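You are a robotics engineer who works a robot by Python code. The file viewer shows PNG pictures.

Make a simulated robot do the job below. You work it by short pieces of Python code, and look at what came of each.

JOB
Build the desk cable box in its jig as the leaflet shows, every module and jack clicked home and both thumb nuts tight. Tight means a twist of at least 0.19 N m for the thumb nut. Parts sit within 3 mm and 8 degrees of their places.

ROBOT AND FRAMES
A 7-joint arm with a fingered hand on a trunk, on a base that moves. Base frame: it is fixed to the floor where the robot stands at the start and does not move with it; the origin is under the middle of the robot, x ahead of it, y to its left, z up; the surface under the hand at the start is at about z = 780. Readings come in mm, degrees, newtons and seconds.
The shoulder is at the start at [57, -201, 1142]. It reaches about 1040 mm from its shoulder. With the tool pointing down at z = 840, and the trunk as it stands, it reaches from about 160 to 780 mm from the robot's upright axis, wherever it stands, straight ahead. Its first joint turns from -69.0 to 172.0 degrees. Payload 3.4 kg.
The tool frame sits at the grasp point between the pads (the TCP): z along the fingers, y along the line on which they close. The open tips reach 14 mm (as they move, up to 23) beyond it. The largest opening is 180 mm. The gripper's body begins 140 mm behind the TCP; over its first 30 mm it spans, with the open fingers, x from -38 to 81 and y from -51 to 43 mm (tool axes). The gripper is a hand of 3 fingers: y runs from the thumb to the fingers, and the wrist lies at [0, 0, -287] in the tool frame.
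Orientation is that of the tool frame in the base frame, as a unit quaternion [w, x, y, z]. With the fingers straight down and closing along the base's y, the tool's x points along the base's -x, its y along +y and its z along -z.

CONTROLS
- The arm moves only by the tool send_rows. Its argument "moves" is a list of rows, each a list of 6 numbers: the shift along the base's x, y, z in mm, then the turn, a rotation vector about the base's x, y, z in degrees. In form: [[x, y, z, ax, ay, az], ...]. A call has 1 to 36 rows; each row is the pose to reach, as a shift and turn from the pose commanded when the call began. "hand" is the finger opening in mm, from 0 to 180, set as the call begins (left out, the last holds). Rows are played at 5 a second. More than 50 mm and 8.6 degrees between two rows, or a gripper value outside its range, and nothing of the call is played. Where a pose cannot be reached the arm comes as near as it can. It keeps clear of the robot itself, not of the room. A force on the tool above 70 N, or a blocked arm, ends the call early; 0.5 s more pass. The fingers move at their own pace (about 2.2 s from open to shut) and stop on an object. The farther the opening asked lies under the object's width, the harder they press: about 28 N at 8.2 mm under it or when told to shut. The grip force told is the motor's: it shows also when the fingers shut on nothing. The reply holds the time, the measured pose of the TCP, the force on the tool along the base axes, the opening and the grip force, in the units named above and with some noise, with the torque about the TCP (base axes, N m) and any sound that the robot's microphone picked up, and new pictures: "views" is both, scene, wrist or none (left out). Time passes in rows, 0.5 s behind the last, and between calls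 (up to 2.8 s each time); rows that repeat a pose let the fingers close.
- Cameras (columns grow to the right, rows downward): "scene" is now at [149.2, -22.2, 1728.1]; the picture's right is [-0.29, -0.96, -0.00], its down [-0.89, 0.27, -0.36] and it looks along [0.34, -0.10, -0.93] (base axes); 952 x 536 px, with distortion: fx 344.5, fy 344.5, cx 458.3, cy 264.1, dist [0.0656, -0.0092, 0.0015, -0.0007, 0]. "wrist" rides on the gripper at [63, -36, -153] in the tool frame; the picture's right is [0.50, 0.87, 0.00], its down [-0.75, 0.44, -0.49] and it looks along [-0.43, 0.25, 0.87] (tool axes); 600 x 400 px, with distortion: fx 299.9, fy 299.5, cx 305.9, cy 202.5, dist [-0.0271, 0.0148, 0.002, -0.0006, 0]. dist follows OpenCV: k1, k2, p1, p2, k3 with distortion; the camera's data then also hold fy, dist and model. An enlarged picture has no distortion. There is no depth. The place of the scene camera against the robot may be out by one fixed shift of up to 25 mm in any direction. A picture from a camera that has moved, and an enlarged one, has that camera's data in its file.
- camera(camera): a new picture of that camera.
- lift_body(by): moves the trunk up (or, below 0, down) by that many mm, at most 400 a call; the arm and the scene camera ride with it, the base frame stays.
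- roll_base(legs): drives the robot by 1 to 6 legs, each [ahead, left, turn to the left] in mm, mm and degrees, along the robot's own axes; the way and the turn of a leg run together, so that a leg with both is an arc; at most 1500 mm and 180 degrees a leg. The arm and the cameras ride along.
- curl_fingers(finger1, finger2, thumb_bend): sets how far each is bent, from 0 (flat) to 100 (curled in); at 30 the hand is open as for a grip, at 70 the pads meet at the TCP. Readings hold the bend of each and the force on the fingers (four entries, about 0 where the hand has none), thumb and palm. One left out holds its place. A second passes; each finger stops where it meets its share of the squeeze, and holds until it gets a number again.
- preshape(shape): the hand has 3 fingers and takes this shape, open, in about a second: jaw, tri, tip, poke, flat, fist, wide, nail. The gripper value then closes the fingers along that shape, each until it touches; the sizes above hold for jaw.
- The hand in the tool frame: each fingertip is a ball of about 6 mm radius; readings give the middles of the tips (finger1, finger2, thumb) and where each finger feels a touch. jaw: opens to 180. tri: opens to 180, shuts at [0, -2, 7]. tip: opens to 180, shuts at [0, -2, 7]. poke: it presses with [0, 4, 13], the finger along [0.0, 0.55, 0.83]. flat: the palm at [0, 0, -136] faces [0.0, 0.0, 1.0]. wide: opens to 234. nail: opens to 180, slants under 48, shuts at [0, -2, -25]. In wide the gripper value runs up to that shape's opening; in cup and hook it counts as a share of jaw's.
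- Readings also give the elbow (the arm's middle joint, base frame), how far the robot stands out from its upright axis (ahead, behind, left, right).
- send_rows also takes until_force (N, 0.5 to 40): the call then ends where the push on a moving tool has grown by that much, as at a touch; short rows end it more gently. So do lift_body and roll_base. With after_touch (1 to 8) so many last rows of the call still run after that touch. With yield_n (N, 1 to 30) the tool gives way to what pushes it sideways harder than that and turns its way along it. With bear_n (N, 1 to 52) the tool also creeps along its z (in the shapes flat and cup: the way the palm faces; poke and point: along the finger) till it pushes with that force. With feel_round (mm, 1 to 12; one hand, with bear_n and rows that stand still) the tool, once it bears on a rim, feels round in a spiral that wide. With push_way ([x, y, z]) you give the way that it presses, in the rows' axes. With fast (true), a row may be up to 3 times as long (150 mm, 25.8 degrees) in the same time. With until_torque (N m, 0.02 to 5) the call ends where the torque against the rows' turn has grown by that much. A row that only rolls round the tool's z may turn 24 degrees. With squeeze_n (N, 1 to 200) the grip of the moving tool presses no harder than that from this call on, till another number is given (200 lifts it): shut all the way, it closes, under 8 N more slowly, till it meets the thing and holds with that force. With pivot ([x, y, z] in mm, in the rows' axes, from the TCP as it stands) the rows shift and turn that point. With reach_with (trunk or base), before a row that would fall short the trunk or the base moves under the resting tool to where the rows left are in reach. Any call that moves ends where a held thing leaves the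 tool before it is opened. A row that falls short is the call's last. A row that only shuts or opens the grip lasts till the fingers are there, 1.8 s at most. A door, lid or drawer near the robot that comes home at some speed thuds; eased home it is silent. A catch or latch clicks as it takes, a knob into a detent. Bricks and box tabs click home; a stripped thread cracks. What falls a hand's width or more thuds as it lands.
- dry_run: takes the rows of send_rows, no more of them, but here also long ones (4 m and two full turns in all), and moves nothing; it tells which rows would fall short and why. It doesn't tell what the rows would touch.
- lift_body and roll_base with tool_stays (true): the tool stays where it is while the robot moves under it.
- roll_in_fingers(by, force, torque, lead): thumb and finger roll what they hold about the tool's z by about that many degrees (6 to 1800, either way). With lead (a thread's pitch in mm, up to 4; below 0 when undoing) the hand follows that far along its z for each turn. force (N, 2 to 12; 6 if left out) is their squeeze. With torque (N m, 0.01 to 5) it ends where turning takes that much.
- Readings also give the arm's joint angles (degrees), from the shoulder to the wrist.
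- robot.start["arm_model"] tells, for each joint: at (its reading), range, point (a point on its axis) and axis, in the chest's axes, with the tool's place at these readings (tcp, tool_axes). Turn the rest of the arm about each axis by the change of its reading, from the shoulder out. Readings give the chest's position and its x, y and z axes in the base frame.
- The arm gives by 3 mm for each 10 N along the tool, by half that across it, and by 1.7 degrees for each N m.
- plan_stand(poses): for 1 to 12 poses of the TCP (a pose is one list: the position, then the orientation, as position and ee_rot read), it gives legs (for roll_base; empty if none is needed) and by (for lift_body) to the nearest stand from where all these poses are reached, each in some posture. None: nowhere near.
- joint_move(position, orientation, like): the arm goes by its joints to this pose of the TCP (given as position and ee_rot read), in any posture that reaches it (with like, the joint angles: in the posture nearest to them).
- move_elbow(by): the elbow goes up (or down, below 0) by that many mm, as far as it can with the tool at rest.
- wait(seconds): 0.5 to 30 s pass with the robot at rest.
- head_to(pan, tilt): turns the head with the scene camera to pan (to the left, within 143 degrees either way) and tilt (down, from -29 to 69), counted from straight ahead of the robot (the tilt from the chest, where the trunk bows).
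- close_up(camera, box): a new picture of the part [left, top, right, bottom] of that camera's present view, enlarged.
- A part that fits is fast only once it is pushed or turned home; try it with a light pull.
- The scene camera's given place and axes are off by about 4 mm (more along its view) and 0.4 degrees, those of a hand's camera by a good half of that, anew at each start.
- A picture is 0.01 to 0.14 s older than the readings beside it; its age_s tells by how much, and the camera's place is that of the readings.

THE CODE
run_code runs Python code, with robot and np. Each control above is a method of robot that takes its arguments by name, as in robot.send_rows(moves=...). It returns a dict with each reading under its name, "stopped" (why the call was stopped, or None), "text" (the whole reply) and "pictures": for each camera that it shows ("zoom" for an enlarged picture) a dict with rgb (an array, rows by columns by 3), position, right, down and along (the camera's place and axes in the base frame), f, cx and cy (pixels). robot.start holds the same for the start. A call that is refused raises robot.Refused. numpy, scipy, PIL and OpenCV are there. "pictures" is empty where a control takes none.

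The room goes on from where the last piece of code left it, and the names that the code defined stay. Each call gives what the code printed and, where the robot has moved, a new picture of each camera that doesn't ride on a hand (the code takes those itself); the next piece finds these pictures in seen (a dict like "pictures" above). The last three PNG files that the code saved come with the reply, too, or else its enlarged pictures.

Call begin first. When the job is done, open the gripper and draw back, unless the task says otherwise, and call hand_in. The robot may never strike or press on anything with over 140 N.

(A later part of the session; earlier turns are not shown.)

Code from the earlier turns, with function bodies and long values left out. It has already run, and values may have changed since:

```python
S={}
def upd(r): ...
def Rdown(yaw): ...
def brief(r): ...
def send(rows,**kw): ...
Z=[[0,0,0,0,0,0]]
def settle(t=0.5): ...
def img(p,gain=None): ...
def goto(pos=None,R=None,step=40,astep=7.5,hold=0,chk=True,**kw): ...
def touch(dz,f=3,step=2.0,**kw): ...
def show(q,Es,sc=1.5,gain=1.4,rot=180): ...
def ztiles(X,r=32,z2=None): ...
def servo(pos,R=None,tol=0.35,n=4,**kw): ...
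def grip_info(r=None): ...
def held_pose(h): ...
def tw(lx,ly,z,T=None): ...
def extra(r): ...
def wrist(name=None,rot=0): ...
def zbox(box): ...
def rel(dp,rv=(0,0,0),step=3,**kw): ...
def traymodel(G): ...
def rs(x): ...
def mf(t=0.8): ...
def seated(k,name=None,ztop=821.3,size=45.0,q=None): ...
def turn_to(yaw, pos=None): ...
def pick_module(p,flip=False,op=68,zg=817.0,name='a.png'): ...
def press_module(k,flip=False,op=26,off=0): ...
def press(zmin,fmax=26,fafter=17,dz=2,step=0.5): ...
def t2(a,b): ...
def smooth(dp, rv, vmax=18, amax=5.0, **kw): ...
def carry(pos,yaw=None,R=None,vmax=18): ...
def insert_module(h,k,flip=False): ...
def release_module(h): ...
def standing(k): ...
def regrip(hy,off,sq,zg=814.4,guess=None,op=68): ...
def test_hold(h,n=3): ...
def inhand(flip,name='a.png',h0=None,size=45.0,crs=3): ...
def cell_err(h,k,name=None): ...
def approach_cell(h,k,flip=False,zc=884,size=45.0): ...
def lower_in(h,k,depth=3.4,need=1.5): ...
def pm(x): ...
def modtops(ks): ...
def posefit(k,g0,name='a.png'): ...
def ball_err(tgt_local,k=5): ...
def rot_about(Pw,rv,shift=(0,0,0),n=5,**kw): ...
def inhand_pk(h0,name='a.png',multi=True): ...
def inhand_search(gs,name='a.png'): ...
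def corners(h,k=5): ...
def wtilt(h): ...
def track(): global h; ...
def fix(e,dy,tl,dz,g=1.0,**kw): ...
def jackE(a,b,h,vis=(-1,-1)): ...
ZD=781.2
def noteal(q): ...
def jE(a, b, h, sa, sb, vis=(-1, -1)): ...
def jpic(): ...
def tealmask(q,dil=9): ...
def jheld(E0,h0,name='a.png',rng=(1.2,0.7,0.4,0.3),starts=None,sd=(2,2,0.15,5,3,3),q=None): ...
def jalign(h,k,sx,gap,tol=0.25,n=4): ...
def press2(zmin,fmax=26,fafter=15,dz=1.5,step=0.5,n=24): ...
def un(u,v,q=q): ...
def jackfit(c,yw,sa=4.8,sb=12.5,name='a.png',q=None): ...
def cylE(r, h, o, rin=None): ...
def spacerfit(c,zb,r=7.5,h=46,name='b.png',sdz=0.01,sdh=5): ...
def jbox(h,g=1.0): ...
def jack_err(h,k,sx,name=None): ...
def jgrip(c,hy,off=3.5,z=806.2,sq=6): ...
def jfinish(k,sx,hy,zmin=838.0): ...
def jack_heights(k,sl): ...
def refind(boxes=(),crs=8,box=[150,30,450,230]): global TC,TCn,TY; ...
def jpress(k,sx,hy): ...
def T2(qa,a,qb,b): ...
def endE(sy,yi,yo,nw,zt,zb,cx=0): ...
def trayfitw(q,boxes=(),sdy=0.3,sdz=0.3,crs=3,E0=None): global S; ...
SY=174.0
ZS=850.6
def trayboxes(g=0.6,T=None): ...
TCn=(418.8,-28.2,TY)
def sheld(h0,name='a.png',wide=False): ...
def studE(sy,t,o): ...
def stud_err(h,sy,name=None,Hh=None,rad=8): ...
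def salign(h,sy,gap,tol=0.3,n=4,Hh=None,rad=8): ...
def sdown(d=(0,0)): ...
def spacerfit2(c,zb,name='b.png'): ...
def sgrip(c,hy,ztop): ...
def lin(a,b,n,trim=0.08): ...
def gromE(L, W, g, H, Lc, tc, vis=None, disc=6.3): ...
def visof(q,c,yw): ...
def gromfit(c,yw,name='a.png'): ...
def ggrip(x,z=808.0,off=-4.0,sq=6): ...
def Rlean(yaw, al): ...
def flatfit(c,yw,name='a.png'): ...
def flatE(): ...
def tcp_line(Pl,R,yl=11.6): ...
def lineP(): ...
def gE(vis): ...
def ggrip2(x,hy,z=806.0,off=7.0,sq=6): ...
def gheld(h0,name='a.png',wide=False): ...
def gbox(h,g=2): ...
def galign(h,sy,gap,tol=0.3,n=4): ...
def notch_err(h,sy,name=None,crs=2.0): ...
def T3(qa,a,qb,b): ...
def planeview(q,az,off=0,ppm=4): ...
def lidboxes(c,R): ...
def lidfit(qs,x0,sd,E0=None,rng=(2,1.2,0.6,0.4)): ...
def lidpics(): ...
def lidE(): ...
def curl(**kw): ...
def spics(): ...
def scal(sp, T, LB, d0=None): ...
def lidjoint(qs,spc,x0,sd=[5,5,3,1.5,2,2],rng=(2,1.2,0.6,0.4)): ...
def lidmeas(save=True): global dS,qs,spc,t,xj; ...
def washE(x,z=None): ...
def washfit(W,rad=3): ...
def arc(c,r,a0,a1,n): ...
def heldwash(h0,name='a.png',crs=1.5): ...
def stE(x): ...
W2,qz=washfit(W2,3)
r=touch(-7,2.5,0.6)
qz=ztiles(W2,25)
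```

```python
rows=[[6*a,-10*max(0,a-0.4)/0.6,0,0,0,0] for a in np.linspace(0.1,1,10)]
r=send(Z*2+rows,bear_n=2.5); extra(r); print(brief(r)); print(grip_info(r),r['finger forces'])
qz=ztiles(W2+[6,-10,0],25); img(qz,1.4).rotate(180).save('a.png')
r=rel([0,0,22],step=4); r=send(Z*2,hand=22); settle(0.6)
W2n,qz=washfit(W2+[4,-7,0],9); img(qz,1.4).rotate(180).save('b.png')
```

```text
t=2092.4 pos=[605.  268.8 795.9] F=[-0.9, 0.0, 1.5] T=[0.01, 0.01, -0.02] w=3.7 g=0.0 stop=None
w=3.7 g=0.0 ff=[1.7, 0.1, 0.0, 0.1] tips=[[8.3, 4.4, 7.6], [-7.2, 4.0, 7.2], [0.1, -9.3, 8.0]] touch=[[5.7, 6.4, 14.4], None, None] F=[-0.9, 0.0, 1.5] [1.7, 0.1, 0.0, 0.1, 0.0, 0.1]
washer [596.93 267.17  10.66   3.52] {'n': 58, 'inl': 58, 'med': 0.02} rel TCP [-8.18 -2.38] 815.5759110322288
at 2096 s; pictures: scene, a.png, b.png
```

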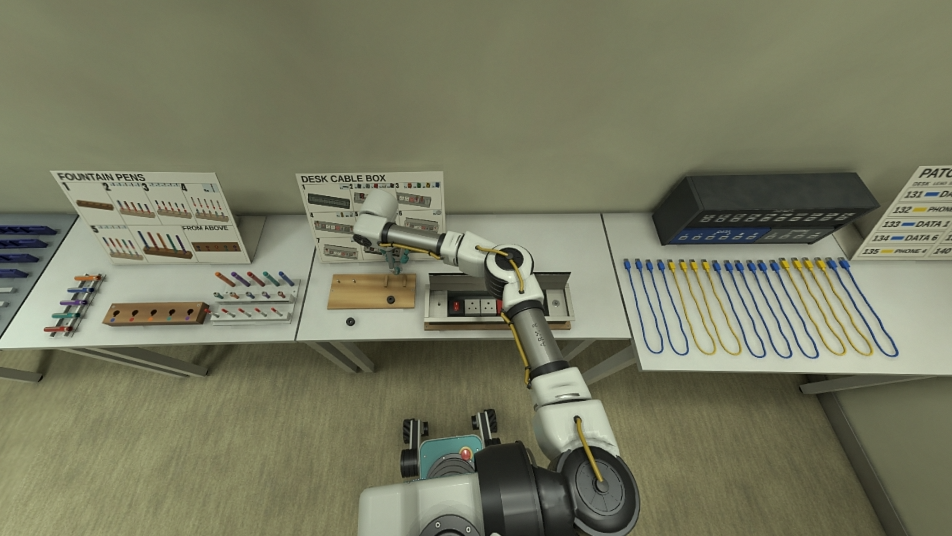

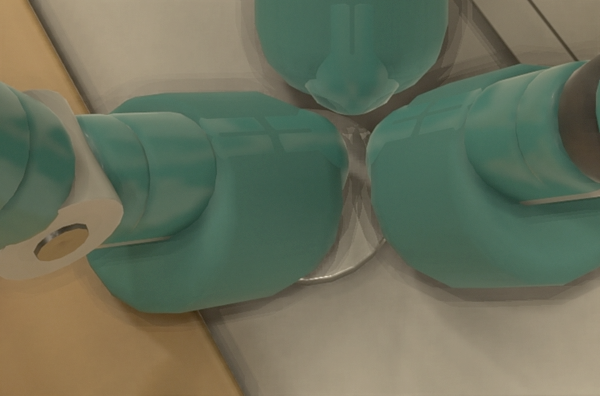

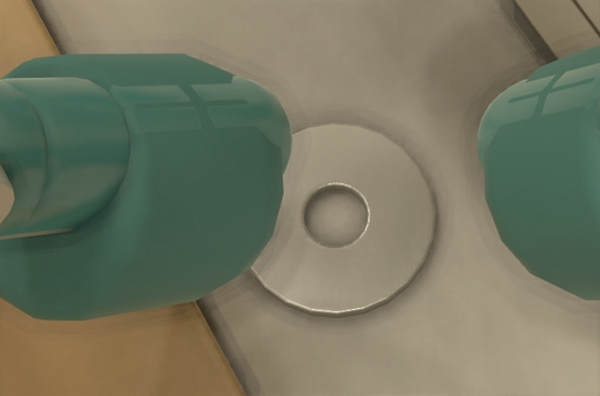

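```python
W2=W2n
r=send(Z*3,hand=4)
r=servo([W2[0]+7.5,W2[1]+0.5,803],Rdown(24.2),tol=0.6,until_force=3)
r=touch(-10,2.5,0.8); settle(0.5); print(brief(S['r'])); print(grip_info(),S['r']['finger forces'])
def drag(d,n):
    r=send(Z*1+[[d[0]*a,d[1]*a,0,0,0,0] for a in np.arange(1,n+1)/n],bear_n=2.5); extra(r); print(brief(r)); print(grip_info(r)); return r
drag([-7,-70],20)
qz=zbox([230,120,380,220]); img(qz,1.4).rotate(180).save('a.png')
```

```text
! stopped in row 13: the force on the tool changed by as much as was asked; the commanded pose now lies on the row's line, as far along as the tool got
t=2106.6 pos=[604.8 268.  796.2] F=[0.0, 0.1, 1.6] T=[0.04, 0.02, -0.02] w=3.6 g=0.0 stop=None
w=3.6 g=0.0 ff=[1.8, 0.0, 0.0, 0.0] tips=[[7.0, 4.0, 7.1], [-7.7, 3.6, 6.6], [0.0, -8.3, 7.4]] touch=[[4.8, 8.2, 14.5], None, None] F=[0.19, 0.22, 1.37] [1.8, 0.0, 0.0, 0.0, 0.0, 0.0]
t=2111.5 pos=[599.3 197.1 796.2] F=[0.5, -0.4, 3.0] T=[-0.01, 0.01, -0.01] w=4.1 g=0.2 stop=None
w=4.1 g=0.2 ff=[2.9, 0.1, 0.0, 0.0] tips=[[7.0, 4.0, 7.1], [-7.7, 3.6, 6.6], [0.0, -8.3, 7.4]] touch=[[6.1, 6.7, 13.9], None, None] F=[0.5, -0.4, 3.0]
at 2111 s; pictures: scene, a.png
```

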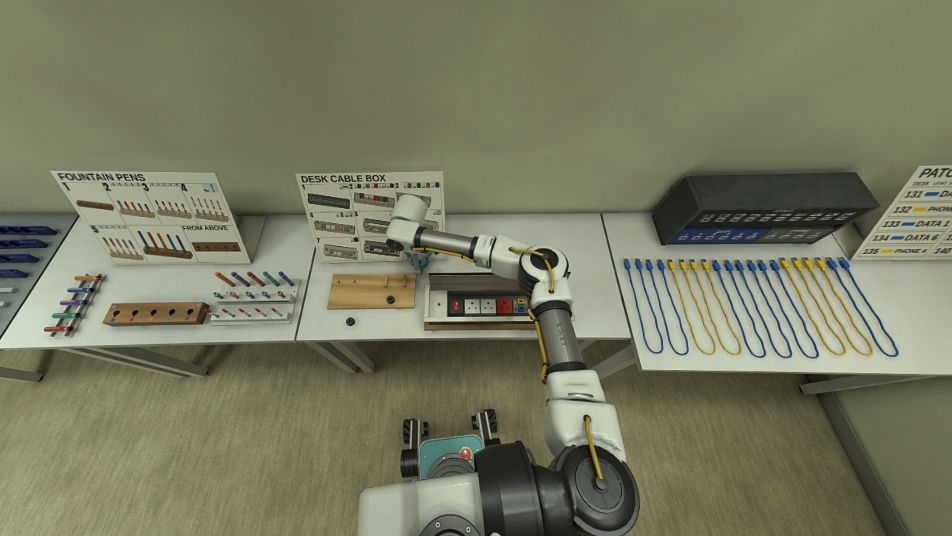

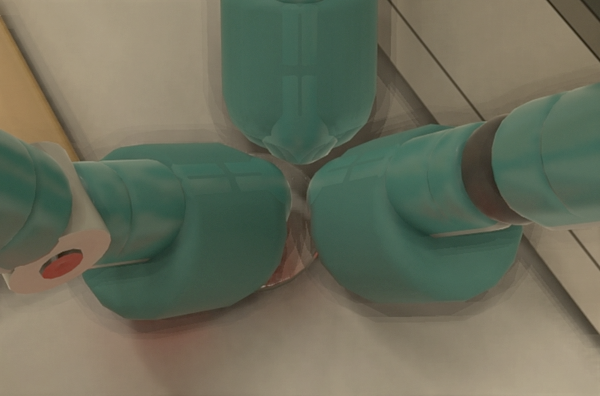

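```python
drag([-7,-105],26)
drag([16,-97],26)
r=rel([0,0,25],step=4); r=send(Z*2,hand=24); settle(0.6)
W2,qz=washfit(np.array([S['p'][0]-8,S['p'][1],ZD+2]),7); img(qz,1.4).rotate(180).save('b.png')
```

```text
t=2117.5 pos=[591.4  93.2 795.8] F=[0.1, 0.7, 2.9] T=[0.01, 0.02, 0.01] w=4.2 g=0.0 stop=None
w=4.2 g=0.0 ff=[2.8, 0.0, 0.0, 0.0] tips=[[9.4, 4.2, 6.4], [-7.7, 3.6, 6.6], [0.0, -8.3, 7.4]] touch=[[6.9, 5.0, 13.5], None, None] F=[0.1, 0.7, 2.9]
t=2123.6 pos=[607.6  -3.5 796.1] F=[0.9, 0.5, 1.9] T=[0.0, -0.01, 0.01] w=4.2 g=0.1 stop=None
w=4.2 g=0.1 ff=[2.2, 0.0, 0.0, 0.0] tips=[[7.5, 2.7, 7.8], [-7.7, 3.6, 6.6], [0.0, -8.3, 7.4]] touch=[[7.5, 5.5, 13.9], None, None] F=[0.9, 0.5, 1.9]
washer [598.34  -5.44  10.77   3.47] {'n': 55, 'inl': 55, 'med': 0.014} rel TCP [-8.25 -1.21] 819.5560655445547
at 2127 s; pictures: scene, b.png
```

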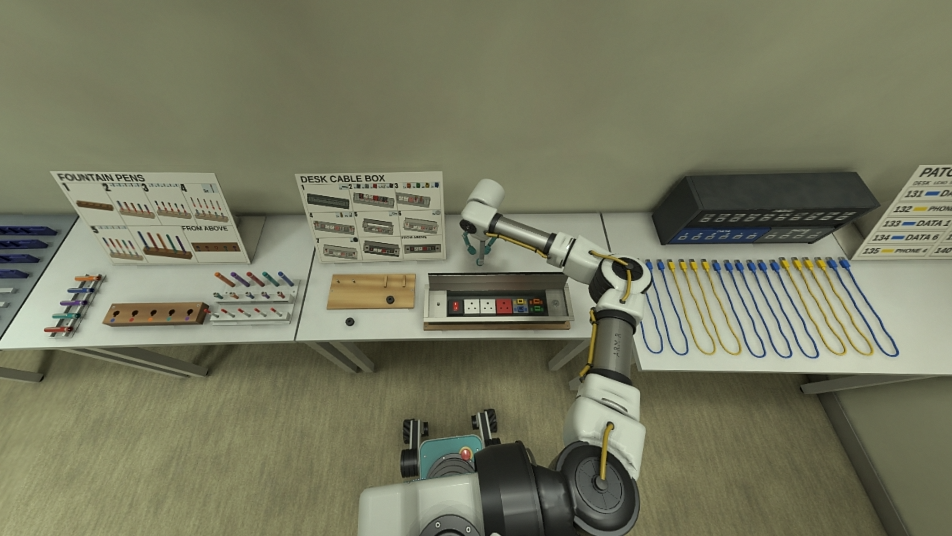

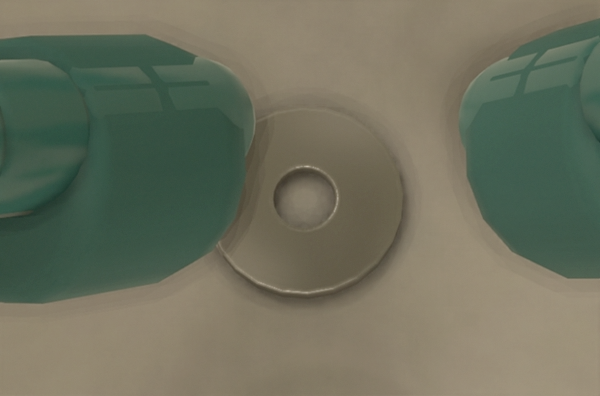

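```python
turn_to(14.2,[620,-25,850])
r=upd(robot.preshape(shape='nail')); r=send(Z*8,hand=32,squeeze_n=8); print(r['fingertips'])
r=goto([W2[0],W2[1],790],Rdown(14.2),step=10,until_force=4)
r=goto([W2[0],W2[1],770],Rdown(14.2),step=4,until_force=4); settle(0.6); print(brief(S['r']))
for i in range(4):
    W2,qz=washfit(W2); e=W2[:2]-S['bp'][:2]
    if np.linalg.norm(e)<0.6: break
    rel([e[0],e[1],0]); settle(0.6)
r=touch(-12,3,1.0); r=settle(0.5); print(brief(r)); print(grip_info(r), r['finger forces'])
zt=r['position'][2]
r=send(Z*10,hand=0,squeeze_n=5,bear_n=3); extra(r); print(brief(r)); print(grip_info(r), r['finger forces'])
r=send([[0,0,4,0,0,0],[0,0,8,0,0,0],[0,0,8,0,0,0]]); extra(r); r=settle(0.8); print(brief(r)); print(grip_info(r), r['finger forces'])
hW=heldwash([0.,0,21.5,0,0,0],'a.png')
```

```text
[[19.4, 10.7, -25.5], [-18.4, 11.1, -25.7], [0.0, -22.1, -24.8]]
t=2138.5 pos=[599.6  -5.4 770.2] F=[0.5, -0.3, 0.3] T=[0.02, 0.0, 0.01] w=31.9 g=0.1 stop=None
washer [598.63  -5.53  10.85   3.44] {'n': 61, 'inl': 58, 'med': 0.016} rel TCP [-0.58 -0.03] 770.1823923572165
  ! stopped in row 11: the force on the tool changed by as much as was asked; the commanded pose now lies on the row's line, as far along as the tool got
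t=2141.6 pos=[598.9  -3.9 762.7] F=[-0.5, 0.2, 0.8] T=[-0.01, -0.06, -0.02] w=32.2 g=0.1 stop=None
w=32.2 g=0.1 ff=[0.0, 0.0, 0.0, 0.0] tips=[[19.4, 10.7, -25.5], [-18.4, 11.1, -25.7], [0.0, -22.1, -24.8]] touch=[None, None, [1.2, -21.8, -16.9]] F=[-0.61, -0.79, 2.2] [0.0, 0.0, 0.0, 0.0, 1.7, 0.1]
t=2144.6 pos=[599.8  -3.8 763.4] F=[-1.4, 0.4, 3.0] T=[0.01, -0.01, -0.02] w=14.4 g=5.2 stop=None
w=14.4 g=5.2 ff=[5.4, 5.5, 0.0, 0.0] tips=[[12.2, 7.3, -25.1], [-12.6, 6.8, -25.3], [0.3, -12.3, -26.3]] touch=[[10.3, 4.4, -19.9], [-9.8, 5.1, -19.2], [3.4, -10.2, -19.2]] F=[-0.2, 0.25, 2.37] [5.4, 5.5, 0.0, 0.0, 3.7, 0.0]
t=2146.5 pos=[598.9  -4.7 769.9] F=[0.3, 0.3, -0.2] T=[0.01, 0.0, -0.01] w=14.2 g=4.8 stop=None
w=14.2 g=4.8 ff=[4.1, 3.9, 0.0, 0.0] tips=[[10.7, 7.6, -25.2], [-11.1, 9.3, -24.7], [-0.1, -13.3, -24.0]] touch=[[8.6, 2.5, -19.7], [-9.8, 4.0, -18.9], [-2.5, -12.4, -17.5]] F=[0.03, 0.25, -0.25] [4.1, 3.9, 0.0, 0.0, 3.5, 0.0]
held [ 0.65 -2.08 21.44  6.56  5.58 -0.  ] {'n': 91, 'inl': 91, 'med': 0.058}
at 2146 s; pictures: scene, a.png
```

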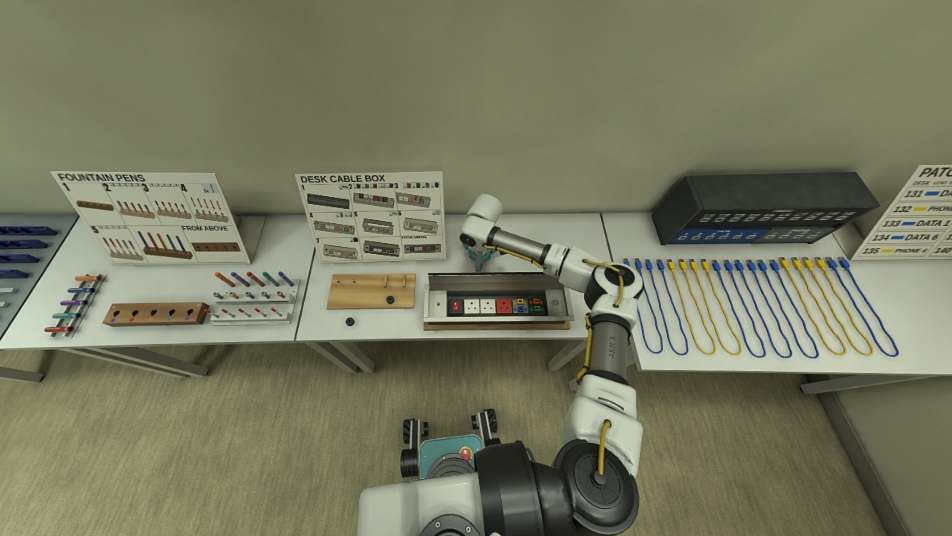

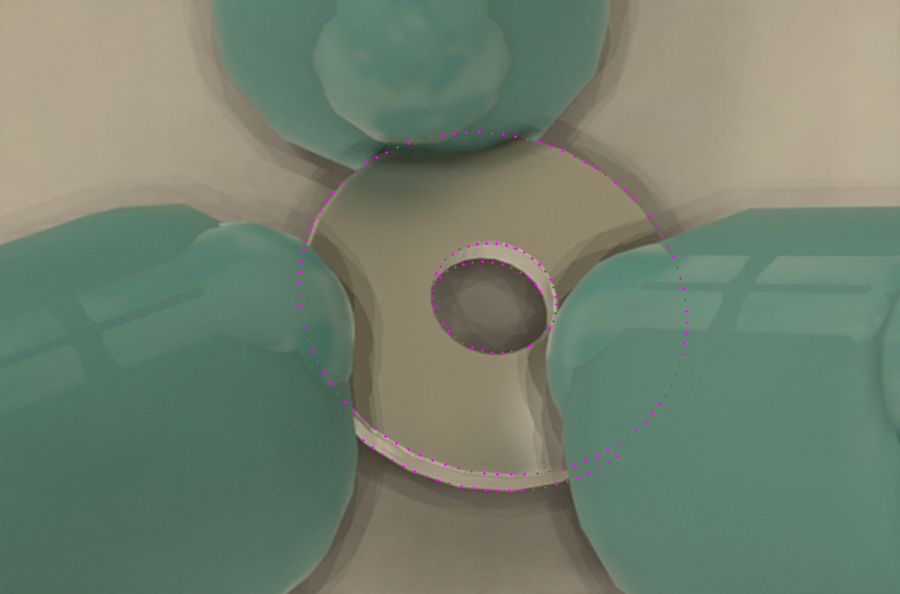

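```python
r=touch(-9,2,0.8); print(brief(r)); r=send(Z*5,hand=32); r=rel([0,0,5],step=2); settle(0.6)
def washpick(W):
    for k in range(4):
        W,qz=washfit(W,4); e=W[:2]-S['bp'][:2]
        if np.linalg.norm(e)>0.4: rel([e[0],e[1],0],step=1); settle(0.5)
        r=touch(-8,3,0.7); settle(0.5); W,qz=washfit(W); e=W[:2]-S['bp'][:2]; print(brief(S['r']),S['r']['finger forces'])
        if np.linalg.norm(e)<0.7: break
        rel([0,0,2.5],step=1); settle(0.5)
    r=send(Z*10,hand=0,squeeze_n=5,bear_n=3.5); extra(r); print(brief(r)); print(grip_info(r), r['finger forces'])
    r=send([[0,0,4,0,0,0],[0,0,8,0,0,0],[0,0,8,0,0,0]]); extra(r); r=settle(0.8); print(brief(r)); print(grip_info(r), r['finger forces'])
    return W
W2=washpick(W2)
hW=heldwash([0.,0,21.5,0,0,0],'a.png')
```

```text
! stopped in row 11: the force on the tool changed by as much as was asked; the commanded pose now lies on the row's line, as far along as the tool got
t=2149.2 pos=[599.8  -4.7 764.1] F=[0.0, -0.2, 0.6] T=[0.0, -0.03, 0.0] w=14.6 g=4.4 stop=stopped in row 11: the force on the tool changed by as much as was asked; the commanded pose now lies on the row's line, as far along as the tool got
washer [600.72  -5.72  10.62   3.54] {'n': 65, 'inl': 64, 'med': 0.054} rel TCP [ 1.33 -1.51] 767.6560916333373
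  ! stopped in row 12: the force on the tool changed by as much as was asked; the commanded pose now lies on the row's line, as far along as the tool got
washer [600.49  -6.49  10.68   3.59] {'n': 61, 'inl': 60, 'med': 0.046} rel TCP [-0.22  0.16] 763.0944471082389
t=2157.9 pos=[600.6  -6.2 763.1] F=[-0.3, 0.7, 2.2] T=[-0.06, 0.01, -0.02] w=31.5 g=0.0 stop=None [0.0, 0.0, 0.1, 0.0, 2.3, 0.1]
t=2160.8 pos=[600.7  -6.3 762.6] F=[-0.1, 0.6, 3.2] T=[-0.01, 0.0, -0.01] w=14.5 g=5.2 stop=None
w=14.5 g=5.2 ff=[6.2, 6.3, 0.1, 0.0] tips=[[13.1, 6.6, -23.7], [-12.1, 6.7, -23.6], [0.2, -12.7, -25.4]] touch=[[10.3, 2.9, -19.1], [-10.0, 2.9, -19.2], [-1.9, -11.5, -18.4]] F=[0.2, 0.6, 2.86] [6.2, 6.3, 0.1, 0.0, 5.3, 0.1]
t=2162.6 pos=[601.4  -5.2 767.4] F=[-0.4, 0.3, -0.7] T=[-0.04, 0.0, 0.05] w=14.4 g=5.1 stop=None
w=14.4 g=5.1 ff=[5.3, 6.1, 0.0, 0.0] tips=[[13.1, 6.6, -23.7], [-12.1, 6.7, -23.6], [0.2, -12.7, -25.4]] touch=[[9.8, 2.5, -19.5], [-10.7, 1.9, -18.8], [-2.4, -12.0, -18.9]] F=[0.14, 0.21, -0.05] [5.3, 6.1, 0.0, 0.0, 4.8, 0.0]
held [-0.87 -1.5  21.48 -2.02  2.58 -0.  ] {'n': 86, 'inl': 86, 'med': 0.061}
at 2163 s; pictures: scene, a.png
```

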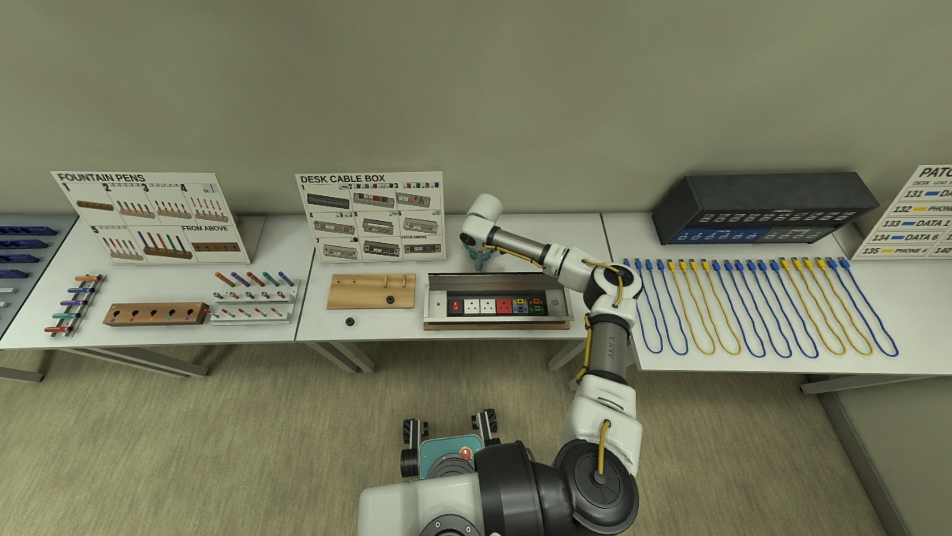

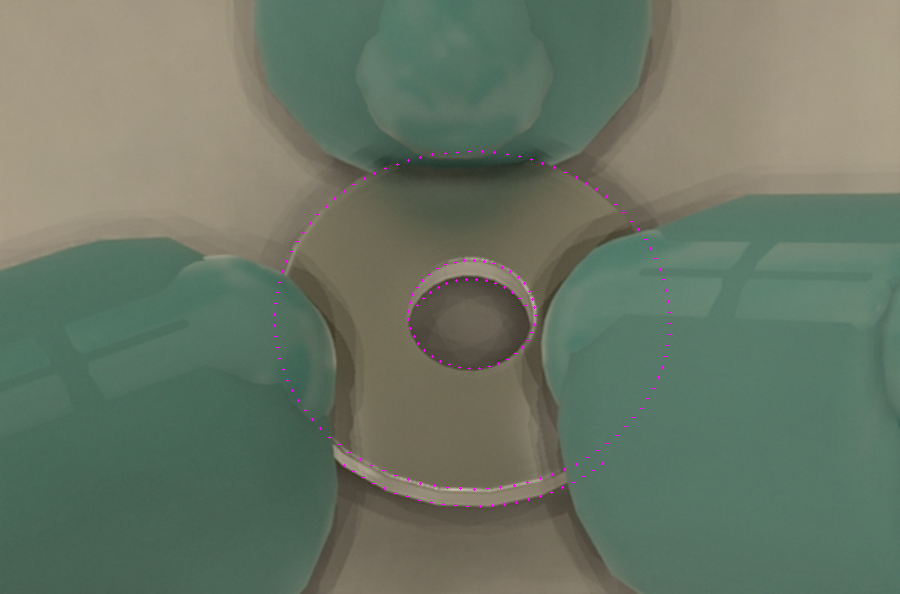

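```python
r=smooth([0,0,185],[0,0,0],vmax=16); print(brief(r))
carry(tw(-12,SY,953,TCn),14.2,vmax=16); print(brief(S['r'])); print(grip_info())
r=smooth([0,0,-85],[0,0,0],vmax=10,until_force=4)
Pst=tw(0,SY,ZS,TCn)
r=smooth([Pst[0]-S['p'][0],Pst[1]-S['p'][1],0],[0,0,0],vmax=4,until_force=3); settle(0.8); print(brief(S['r'])); print(grip_info())
hW=heldwash([-0.3,-1.2,20.3,0,0,0],'b.png')
qz=zbox([250,130,360,203]); show(qz,[stE([*Pst,0,0])],1.5,1.6).save('a.png'); w2=wrist('w.png',180)
```

```text
t=2166.6 pos=[601.6  -5.9 953.7] F=[-0.1, 0.5, 0.1] T=[-0.01, -0.03, -0.05] w=14.2 g=4.8 stop=None
t=2171.4 pos=[424.  145.5 952.5] F=[0.0, -0.6, 0.5] T=[-0.05, 0.01, 0.0] w=14.2 g=5.2 stop=None
w=14.2 g=5.2 ff=[4.8, 2.7, 0.1, 0.0] tips=[[11.6, 7.6, -24.3], [-11.1, 5.6, -24.4], [0.5, -13.6, -25.0]] touch=[[10.7, 1.9, -17.6], [-8.4, 2.1, -18.9], [4.5, -13.1, -17.9]] F=[0.0, -0.6, 0.5]
t=2178.3 pos=[437.9 144.8 867.6] F=[-0.6, -1.3, 1.4] T=[0.01, -0.04, 0.01] w=13.9 g=3.2 stop=None
w=13.9 g=3.2 ff=[4.4, 1.7, 0.0, 0.0] tips=[[12.9, 6.8, -24.9], [-11.1, 5.6, -24.4], [0.5, -13.6, -25.0]] touch=[[10.6, 2.6, -18.0], [-8.8, 1.9, -17.9], [3.7, -13.0, -17.9]] F=[0.24, -0.13, -0.16]
held [-0.42 -1.65 18.04  1.36 -0.59 -0.  ] {'n': 101, 'inl': 101, 'med': 0.022}
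at 2178 s; pictures: scene, b.png, a.png, w.png
```

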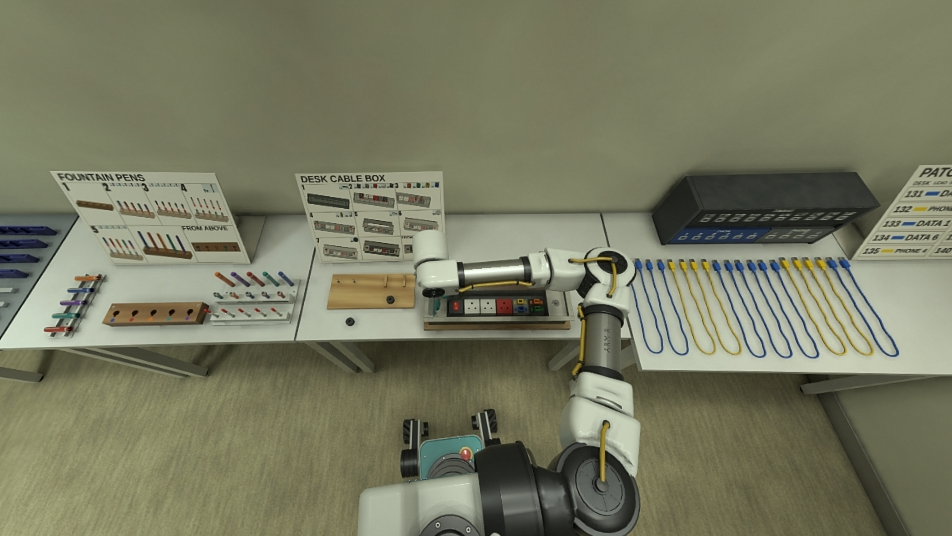

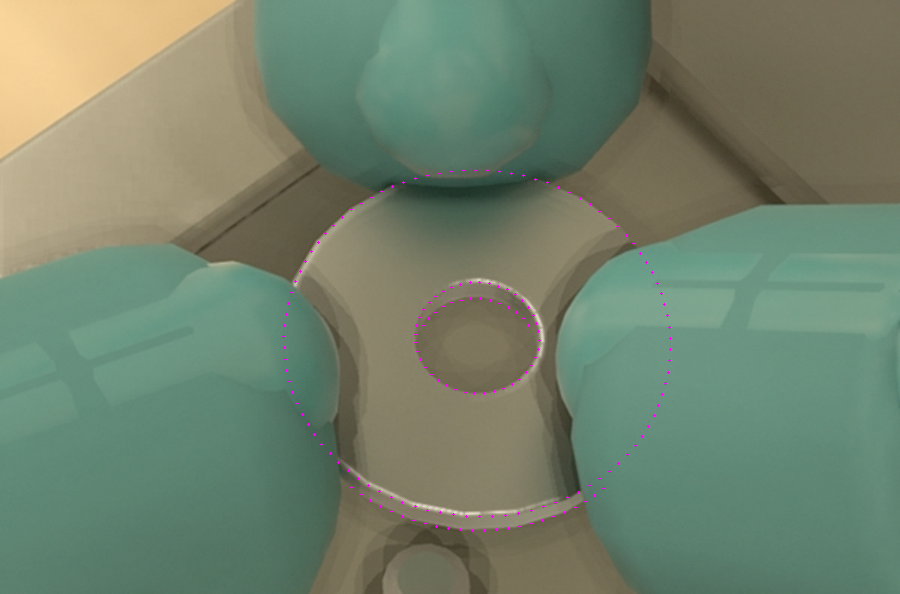

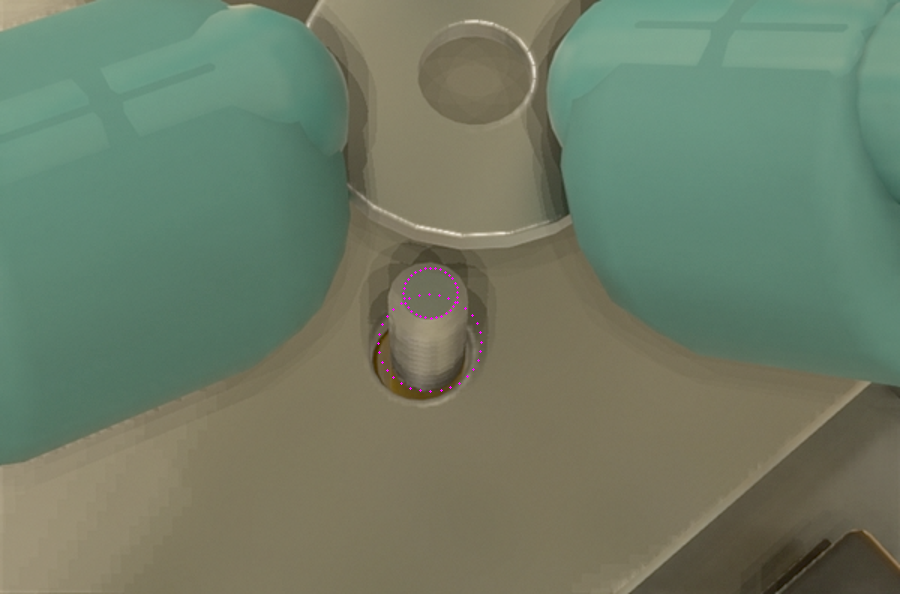

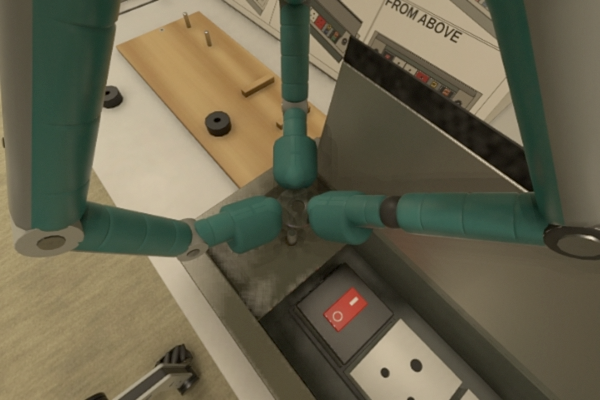

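```python
c,Rr=held_pose(hW); d=np.r_[Pst[:2]-c[:2],ZS+2+3-c[2]]
r=smooth(d,[0,0,0],vmax=4,until_force=2.5); settle(0.8); print(brief(S['r'])); print(grip_info())
for i in range(3):
    hW=heldwash(hW,'b.png'); c,Rr=held_pose(hW); print(c,Pst-c)
    e=Pst-c
    if np.linalg.norm(e[:2])<0.5: break
    rel([e[0],e[1],(e[2]+3.8)*0.7],step=1,until_force=2); settle(0.7)
qz=zbox([255,165,355,232]); show(qz,[stE([*Pst,0,0])],1.5,1.6).save('a.png')
```

```text
t=2181.9 pos=[436.5 146.9 838.4] F=[-0.1, -0.4, 0.3] T=[0.01, 0.0, 0.02] w=13.8 g=3.9 stop=None
w=13.8 g=3.9 ff=[4.2, 2.1, 0.0, 0.0] tips=[[12.1, 6.8, -24.2], [-11.0, 5.9, -23.8], [0.5, -13.6, -25.0]] touch=[[11.9, 2.1, -17.7], [-8.7, 2.4, -17.8], [4.5, -12.4, -17.9]] F=[-0.04, -0.16, 0.17]
held [-0.2  -1.65 18.02  0.74 -0.11 -0.  ] {'n': 99, 'inl': 99, 'med': 0.021}
[436.68 145.64 856.24] [-0.39 -0.72 -5.64]
held [-0.19 -1.64 18.    0.77 -0.18 -0.  ] {'n': 101, 'inl': 101, 'med': 0.021}
[436.58 144.98 854.41] [-0.29 -0.06 -3.81]
at 2183 s; pictures: scene, b.png, a.png
```

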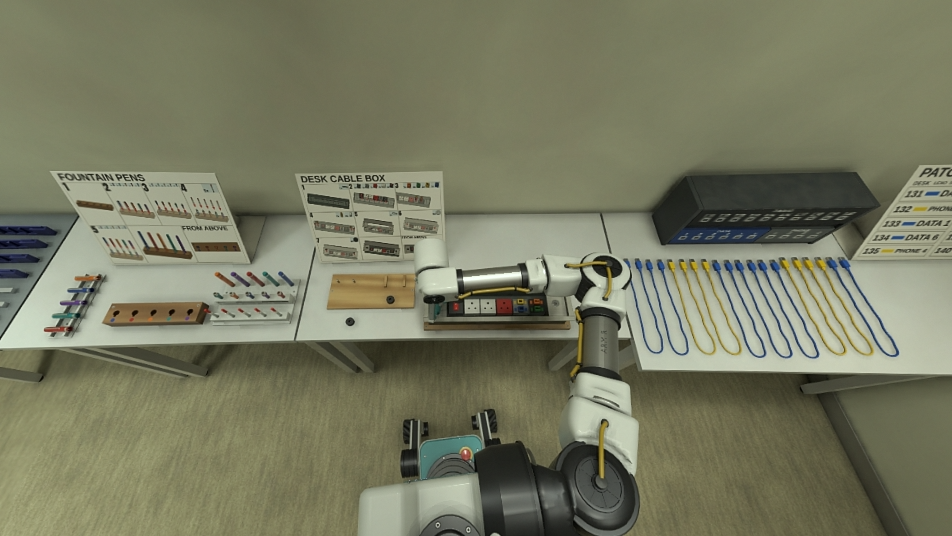

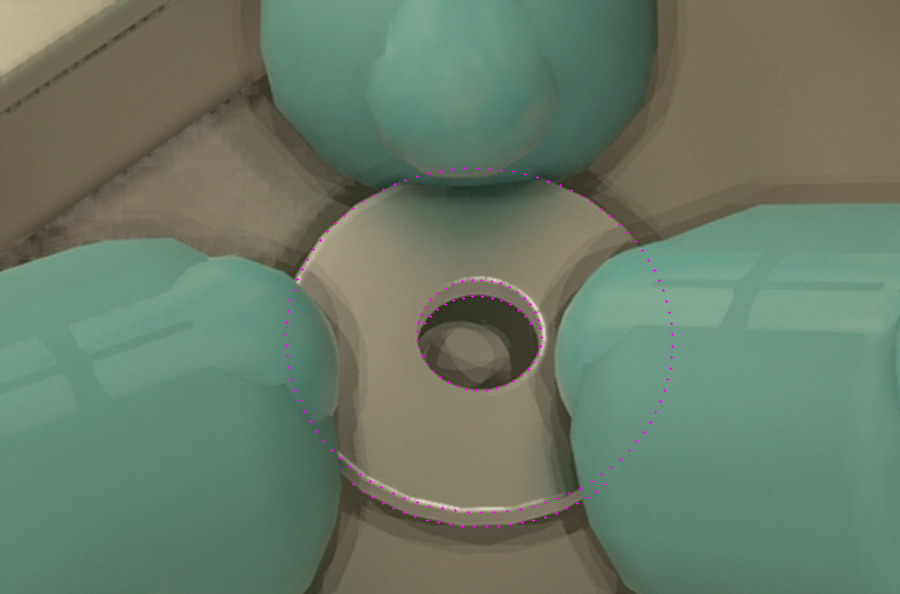

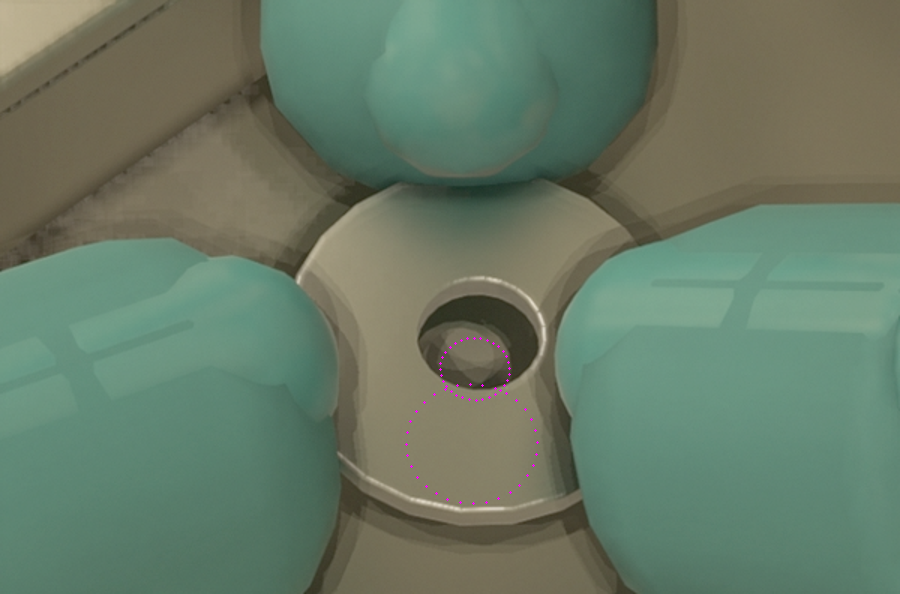

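```python
r=rel([-0.7,0.7,-0.5],step=1,until_force=2); settle(0.7)
qz=zbox([255,165,355,232]); show(qz,[stE([*Pst,0,0])],1.5,1.6).save('b.png')
r=touch(-7,2,0.7); settle(0.7); print(brief(S['r'])); print(grip_info())
qz=zbox([255,165,355,232]); show(qz,[stE([*Pst,0,0])],1.5,1.6).save('a.png')
```

```text
! stopped in row 8: the force on the tool changed by as much as was asked; the commanded pose now lies on the row's line, as far along as the tool got
t=2187.9 pos=[436.  145.7 834.2] F=[-0.4, -0.2, 1.9] T=[0.07, -0.1, -0.03] w=14.5 g=4.9 stop=None
w=14.5 g=4.9 ff=[5.4, 5.5, 0.0, 0.0] tips=[[12.1, 6.8, -24.2], [-11.2, 6.7, -24.2], [0.5, -13.6, -25.0]] touch=[[10.8, 2.2, -17.9], [-16.6, 7.8, -21.5], [2.8, -12.7, -18.0]] F=[-0.06, -0.47, 1.64]
at 2188 s; pictures: scene, b.png, a.png
```

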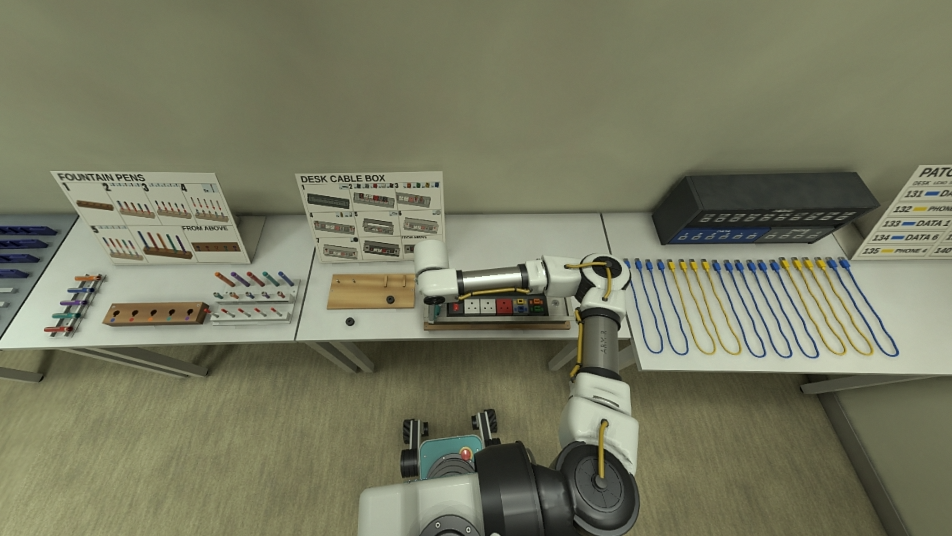

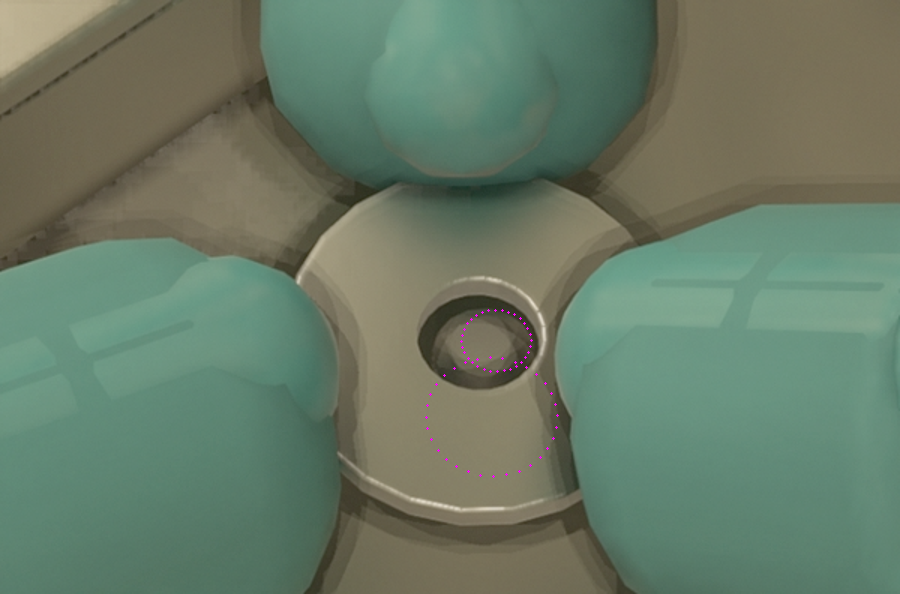

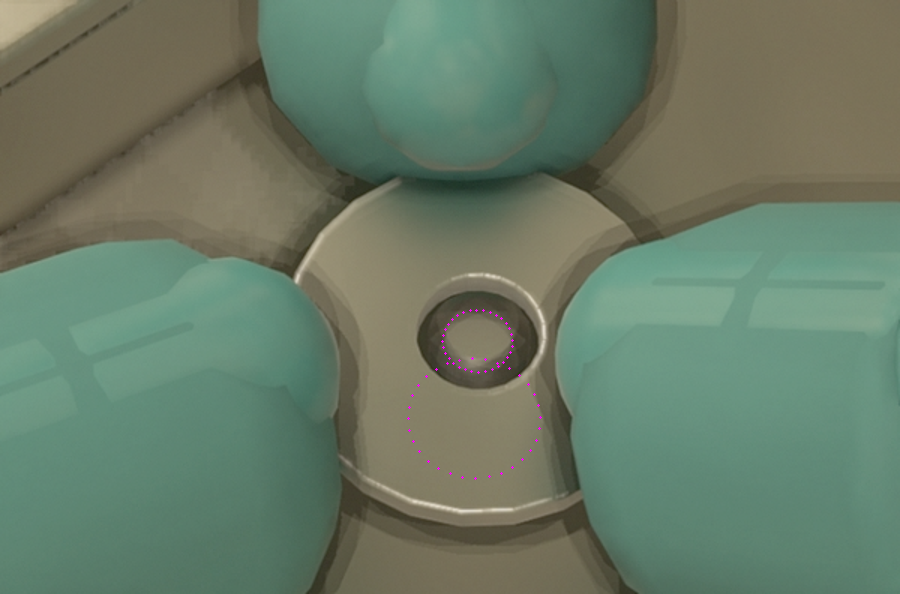

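```python
piv=[0.2,-1.6,17.0]
r=send([[0,0,-0.1*i,i*0.8,0,0] for i in range(1,7)],pivot=piv,until_force=3); extra(r); settle(0.7); print(brief(S['r'])); print(grip_info())
qz=zbox([255,165,355,232]); img(qz,1.6).rotate(180).save('b.png')
r=touch(-5,2,0.6); settle(0.7); print(brief(S['r'])); print(grip_info())
qz=zbox([255,165,355,232]); show(qz,[stE([*Pst,0,0])],1.5,1.6).save('a.png')
```

```text
t=2190.2 pos=[435.6 146.9 832.6] F=[0.3, -0.1, 0.5] T=[0.03, -0.02, -0.01] w=14.1 g=3.5 stop=None
w=14.1 g=3.5 ff=[4.7, 1.7, 0.1, 0.0] tips=[[12.1, 6.8, -24.2], [-11.1, 5.9, -23.6], [0.2, -13.1, -25.4]] touch=[[11.0, 2.0, -18.9], [-9.5, 3.1, -19.4], [4.3, -11.2, -18.4]] F=[-0.09, -0.3, 0.19]
  ! stopped in row 5: the force on the tool changed by as much as was asked; the commanded pose now lies on the row's line, as far along as the tool got
t=2192.5 pos=[435.8 147.2 832.3] F=[-0.6, 0.2, 1.5] T=[0.04, -0.08, 0.02] w=14.8 g=4.5 stop=None
w=14.8 g=4.5 ff=[4.2, 3.9, 0.0, 0.0] tips=[[12.2, 7.2, -25.0], [-11.0, 5.8, -23.9], [-0.6, -13.2, -25.8]] touch=[[10.8, 1.8, -18.6], [-15.6, 7.1, -19.6], [3.0, -12.4, -19.0]] F=[0.0, -0.76, 1.24]
at 2192 s; pictures: scene, b.png, a.png
```

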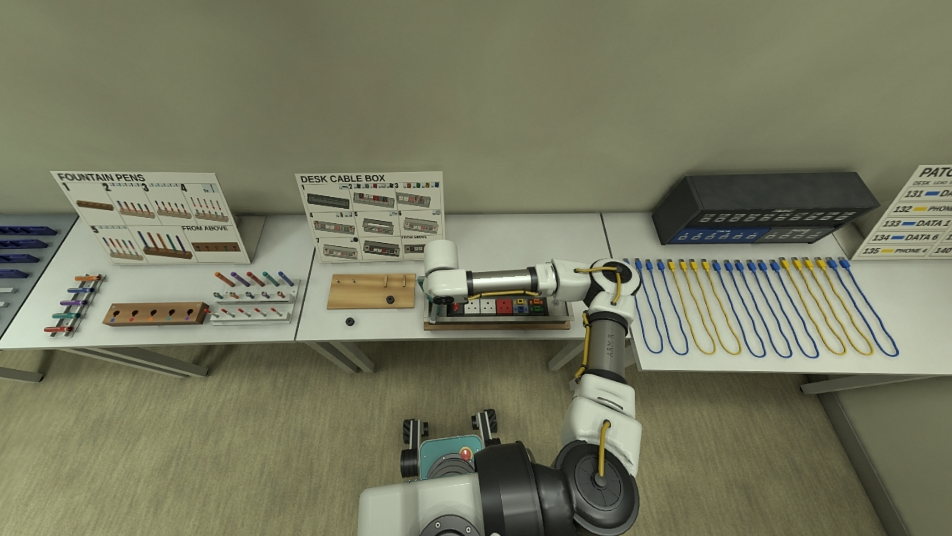

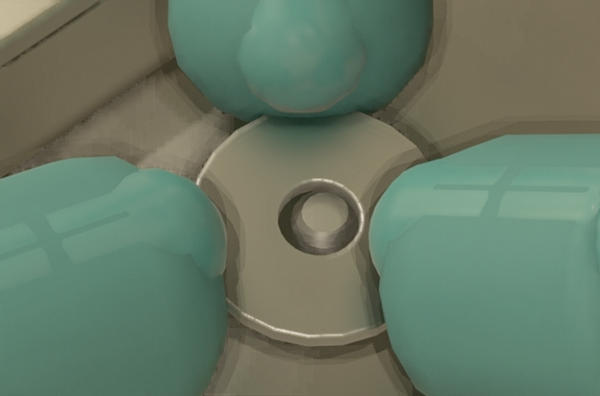

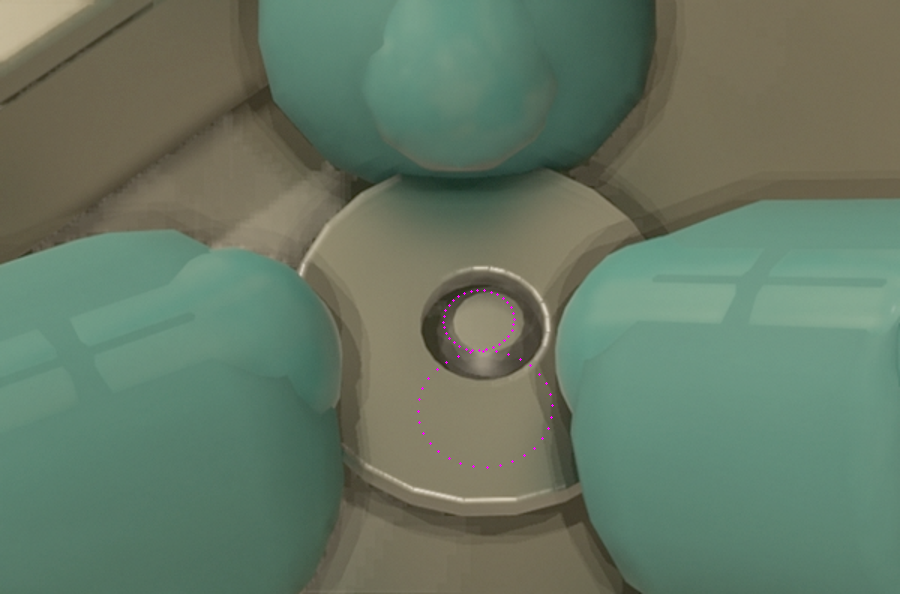

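```python
r=send(Z*5,hand=22); extra(r); print(brief(r)); print(grip_info(r))
r=rel([0,0,14],step=3); settle(0.5); print(brief(S['r'])); print(grip_info())
qz=zbox([255,150,355,217]); show(qz,[stE([*Pst,0,0])],1.5,1.6).save('b.png')
r=smooth([-10,0,40],[-4.8,0,0],vmax=10); r=smooth([0,0,80],[0,0,0],vmax=25); print(brief(r))
```

```text
t=2194.2 pos=[435.8 147.1 832.5] F=[-2.2, -1.4, 1.5] T=[0.08, -0.07, 0.02] w=20.9 g=0.0 stop=None
w=20.9 g=0.0 ff=[0.0, 2.3, 0.0, 0.0] tips=[[15.4, 9.0, -23.7], [-15.2, 7.4, -23.8], [0.0, -15.9, -26.7]] touch=[None, [-29.7, 18.2, -23.4], None] F=[-0.44, -0.66, 1.26]
t=2196.2 pos=[435.9 148.9 846.6] F=[0.7, 0.9, 0.6] T=[0.0, -0.01, 0.01] w=21.2 g=0.0 stop=None
w=21.2 g=0.0 ff=[0.1, 0.0, 0.0, 0.0] tips=[[15.4, 9.0, -23.7], [-14.7, 9.4, -25.2], [0.0, -17.9, -25.1]] touch=None F=[0.29, -0.51, 0.22]
t=2200.1 pos=[425.7 148.  965.3] F=[0.3, -0.8, 0.1] T=[-0.02, 0.0, -0.01] w=21.2 g=0.1 stop=None
at 2200 s; pictures: scene, b.png
```

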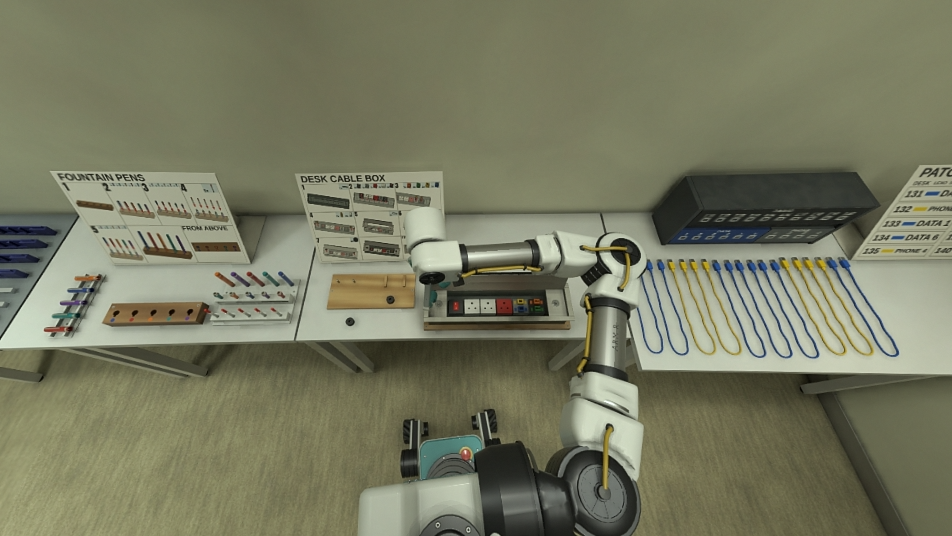

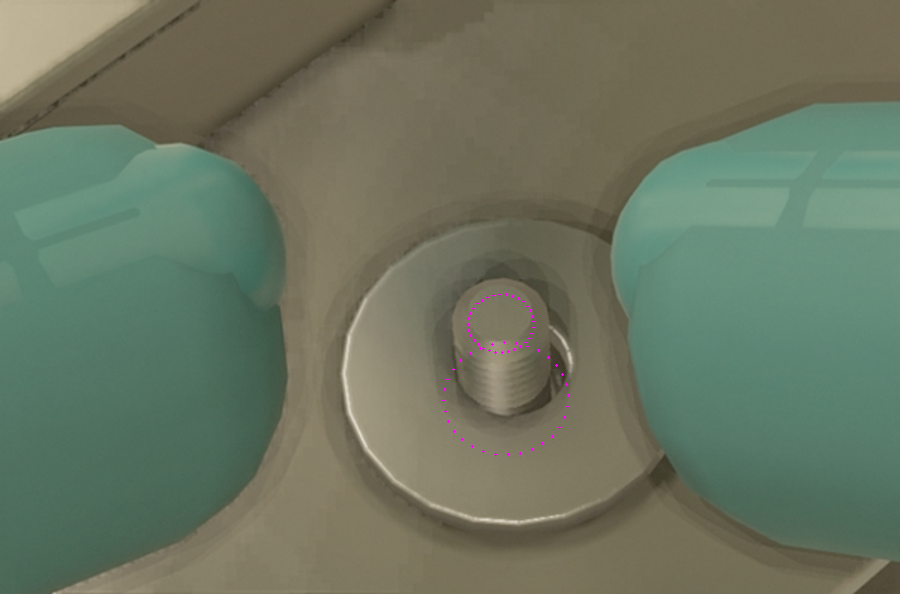

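```python
S['yaw']=14.2
turn_to(14.2,[425,410,965])
r=upd(robot.preshape(shape='tip')); r=send(Z*8,hand=60,squeeze_n=8)
r=goto([425,412,860],Rdown(14.2),step=20); settle(0.8); print(brief(S['r']))
w2=wrist('w.png',180)
NB=np.array([430.,418,792]); qz=ztiles(NB,26); img(qz,2.5).rotate(180).save('a.png'); qA=qz
r=goto([455,440,850],Rdown(14.2),step=20); settle(0.8)
qB=ztiles(NB,26); img(qB,2.5).rotate(180).save('b.png')
```

```text
t=2209.8 pos=[426.7 410.8 860.9] F=[-0.1, -0.3, -0.6] T=[0.01, -0.03, 0.0] w=61.0 g=0.1 stop=None
at 2212 s; pictures: scene, w.png, a.png, b.png
```

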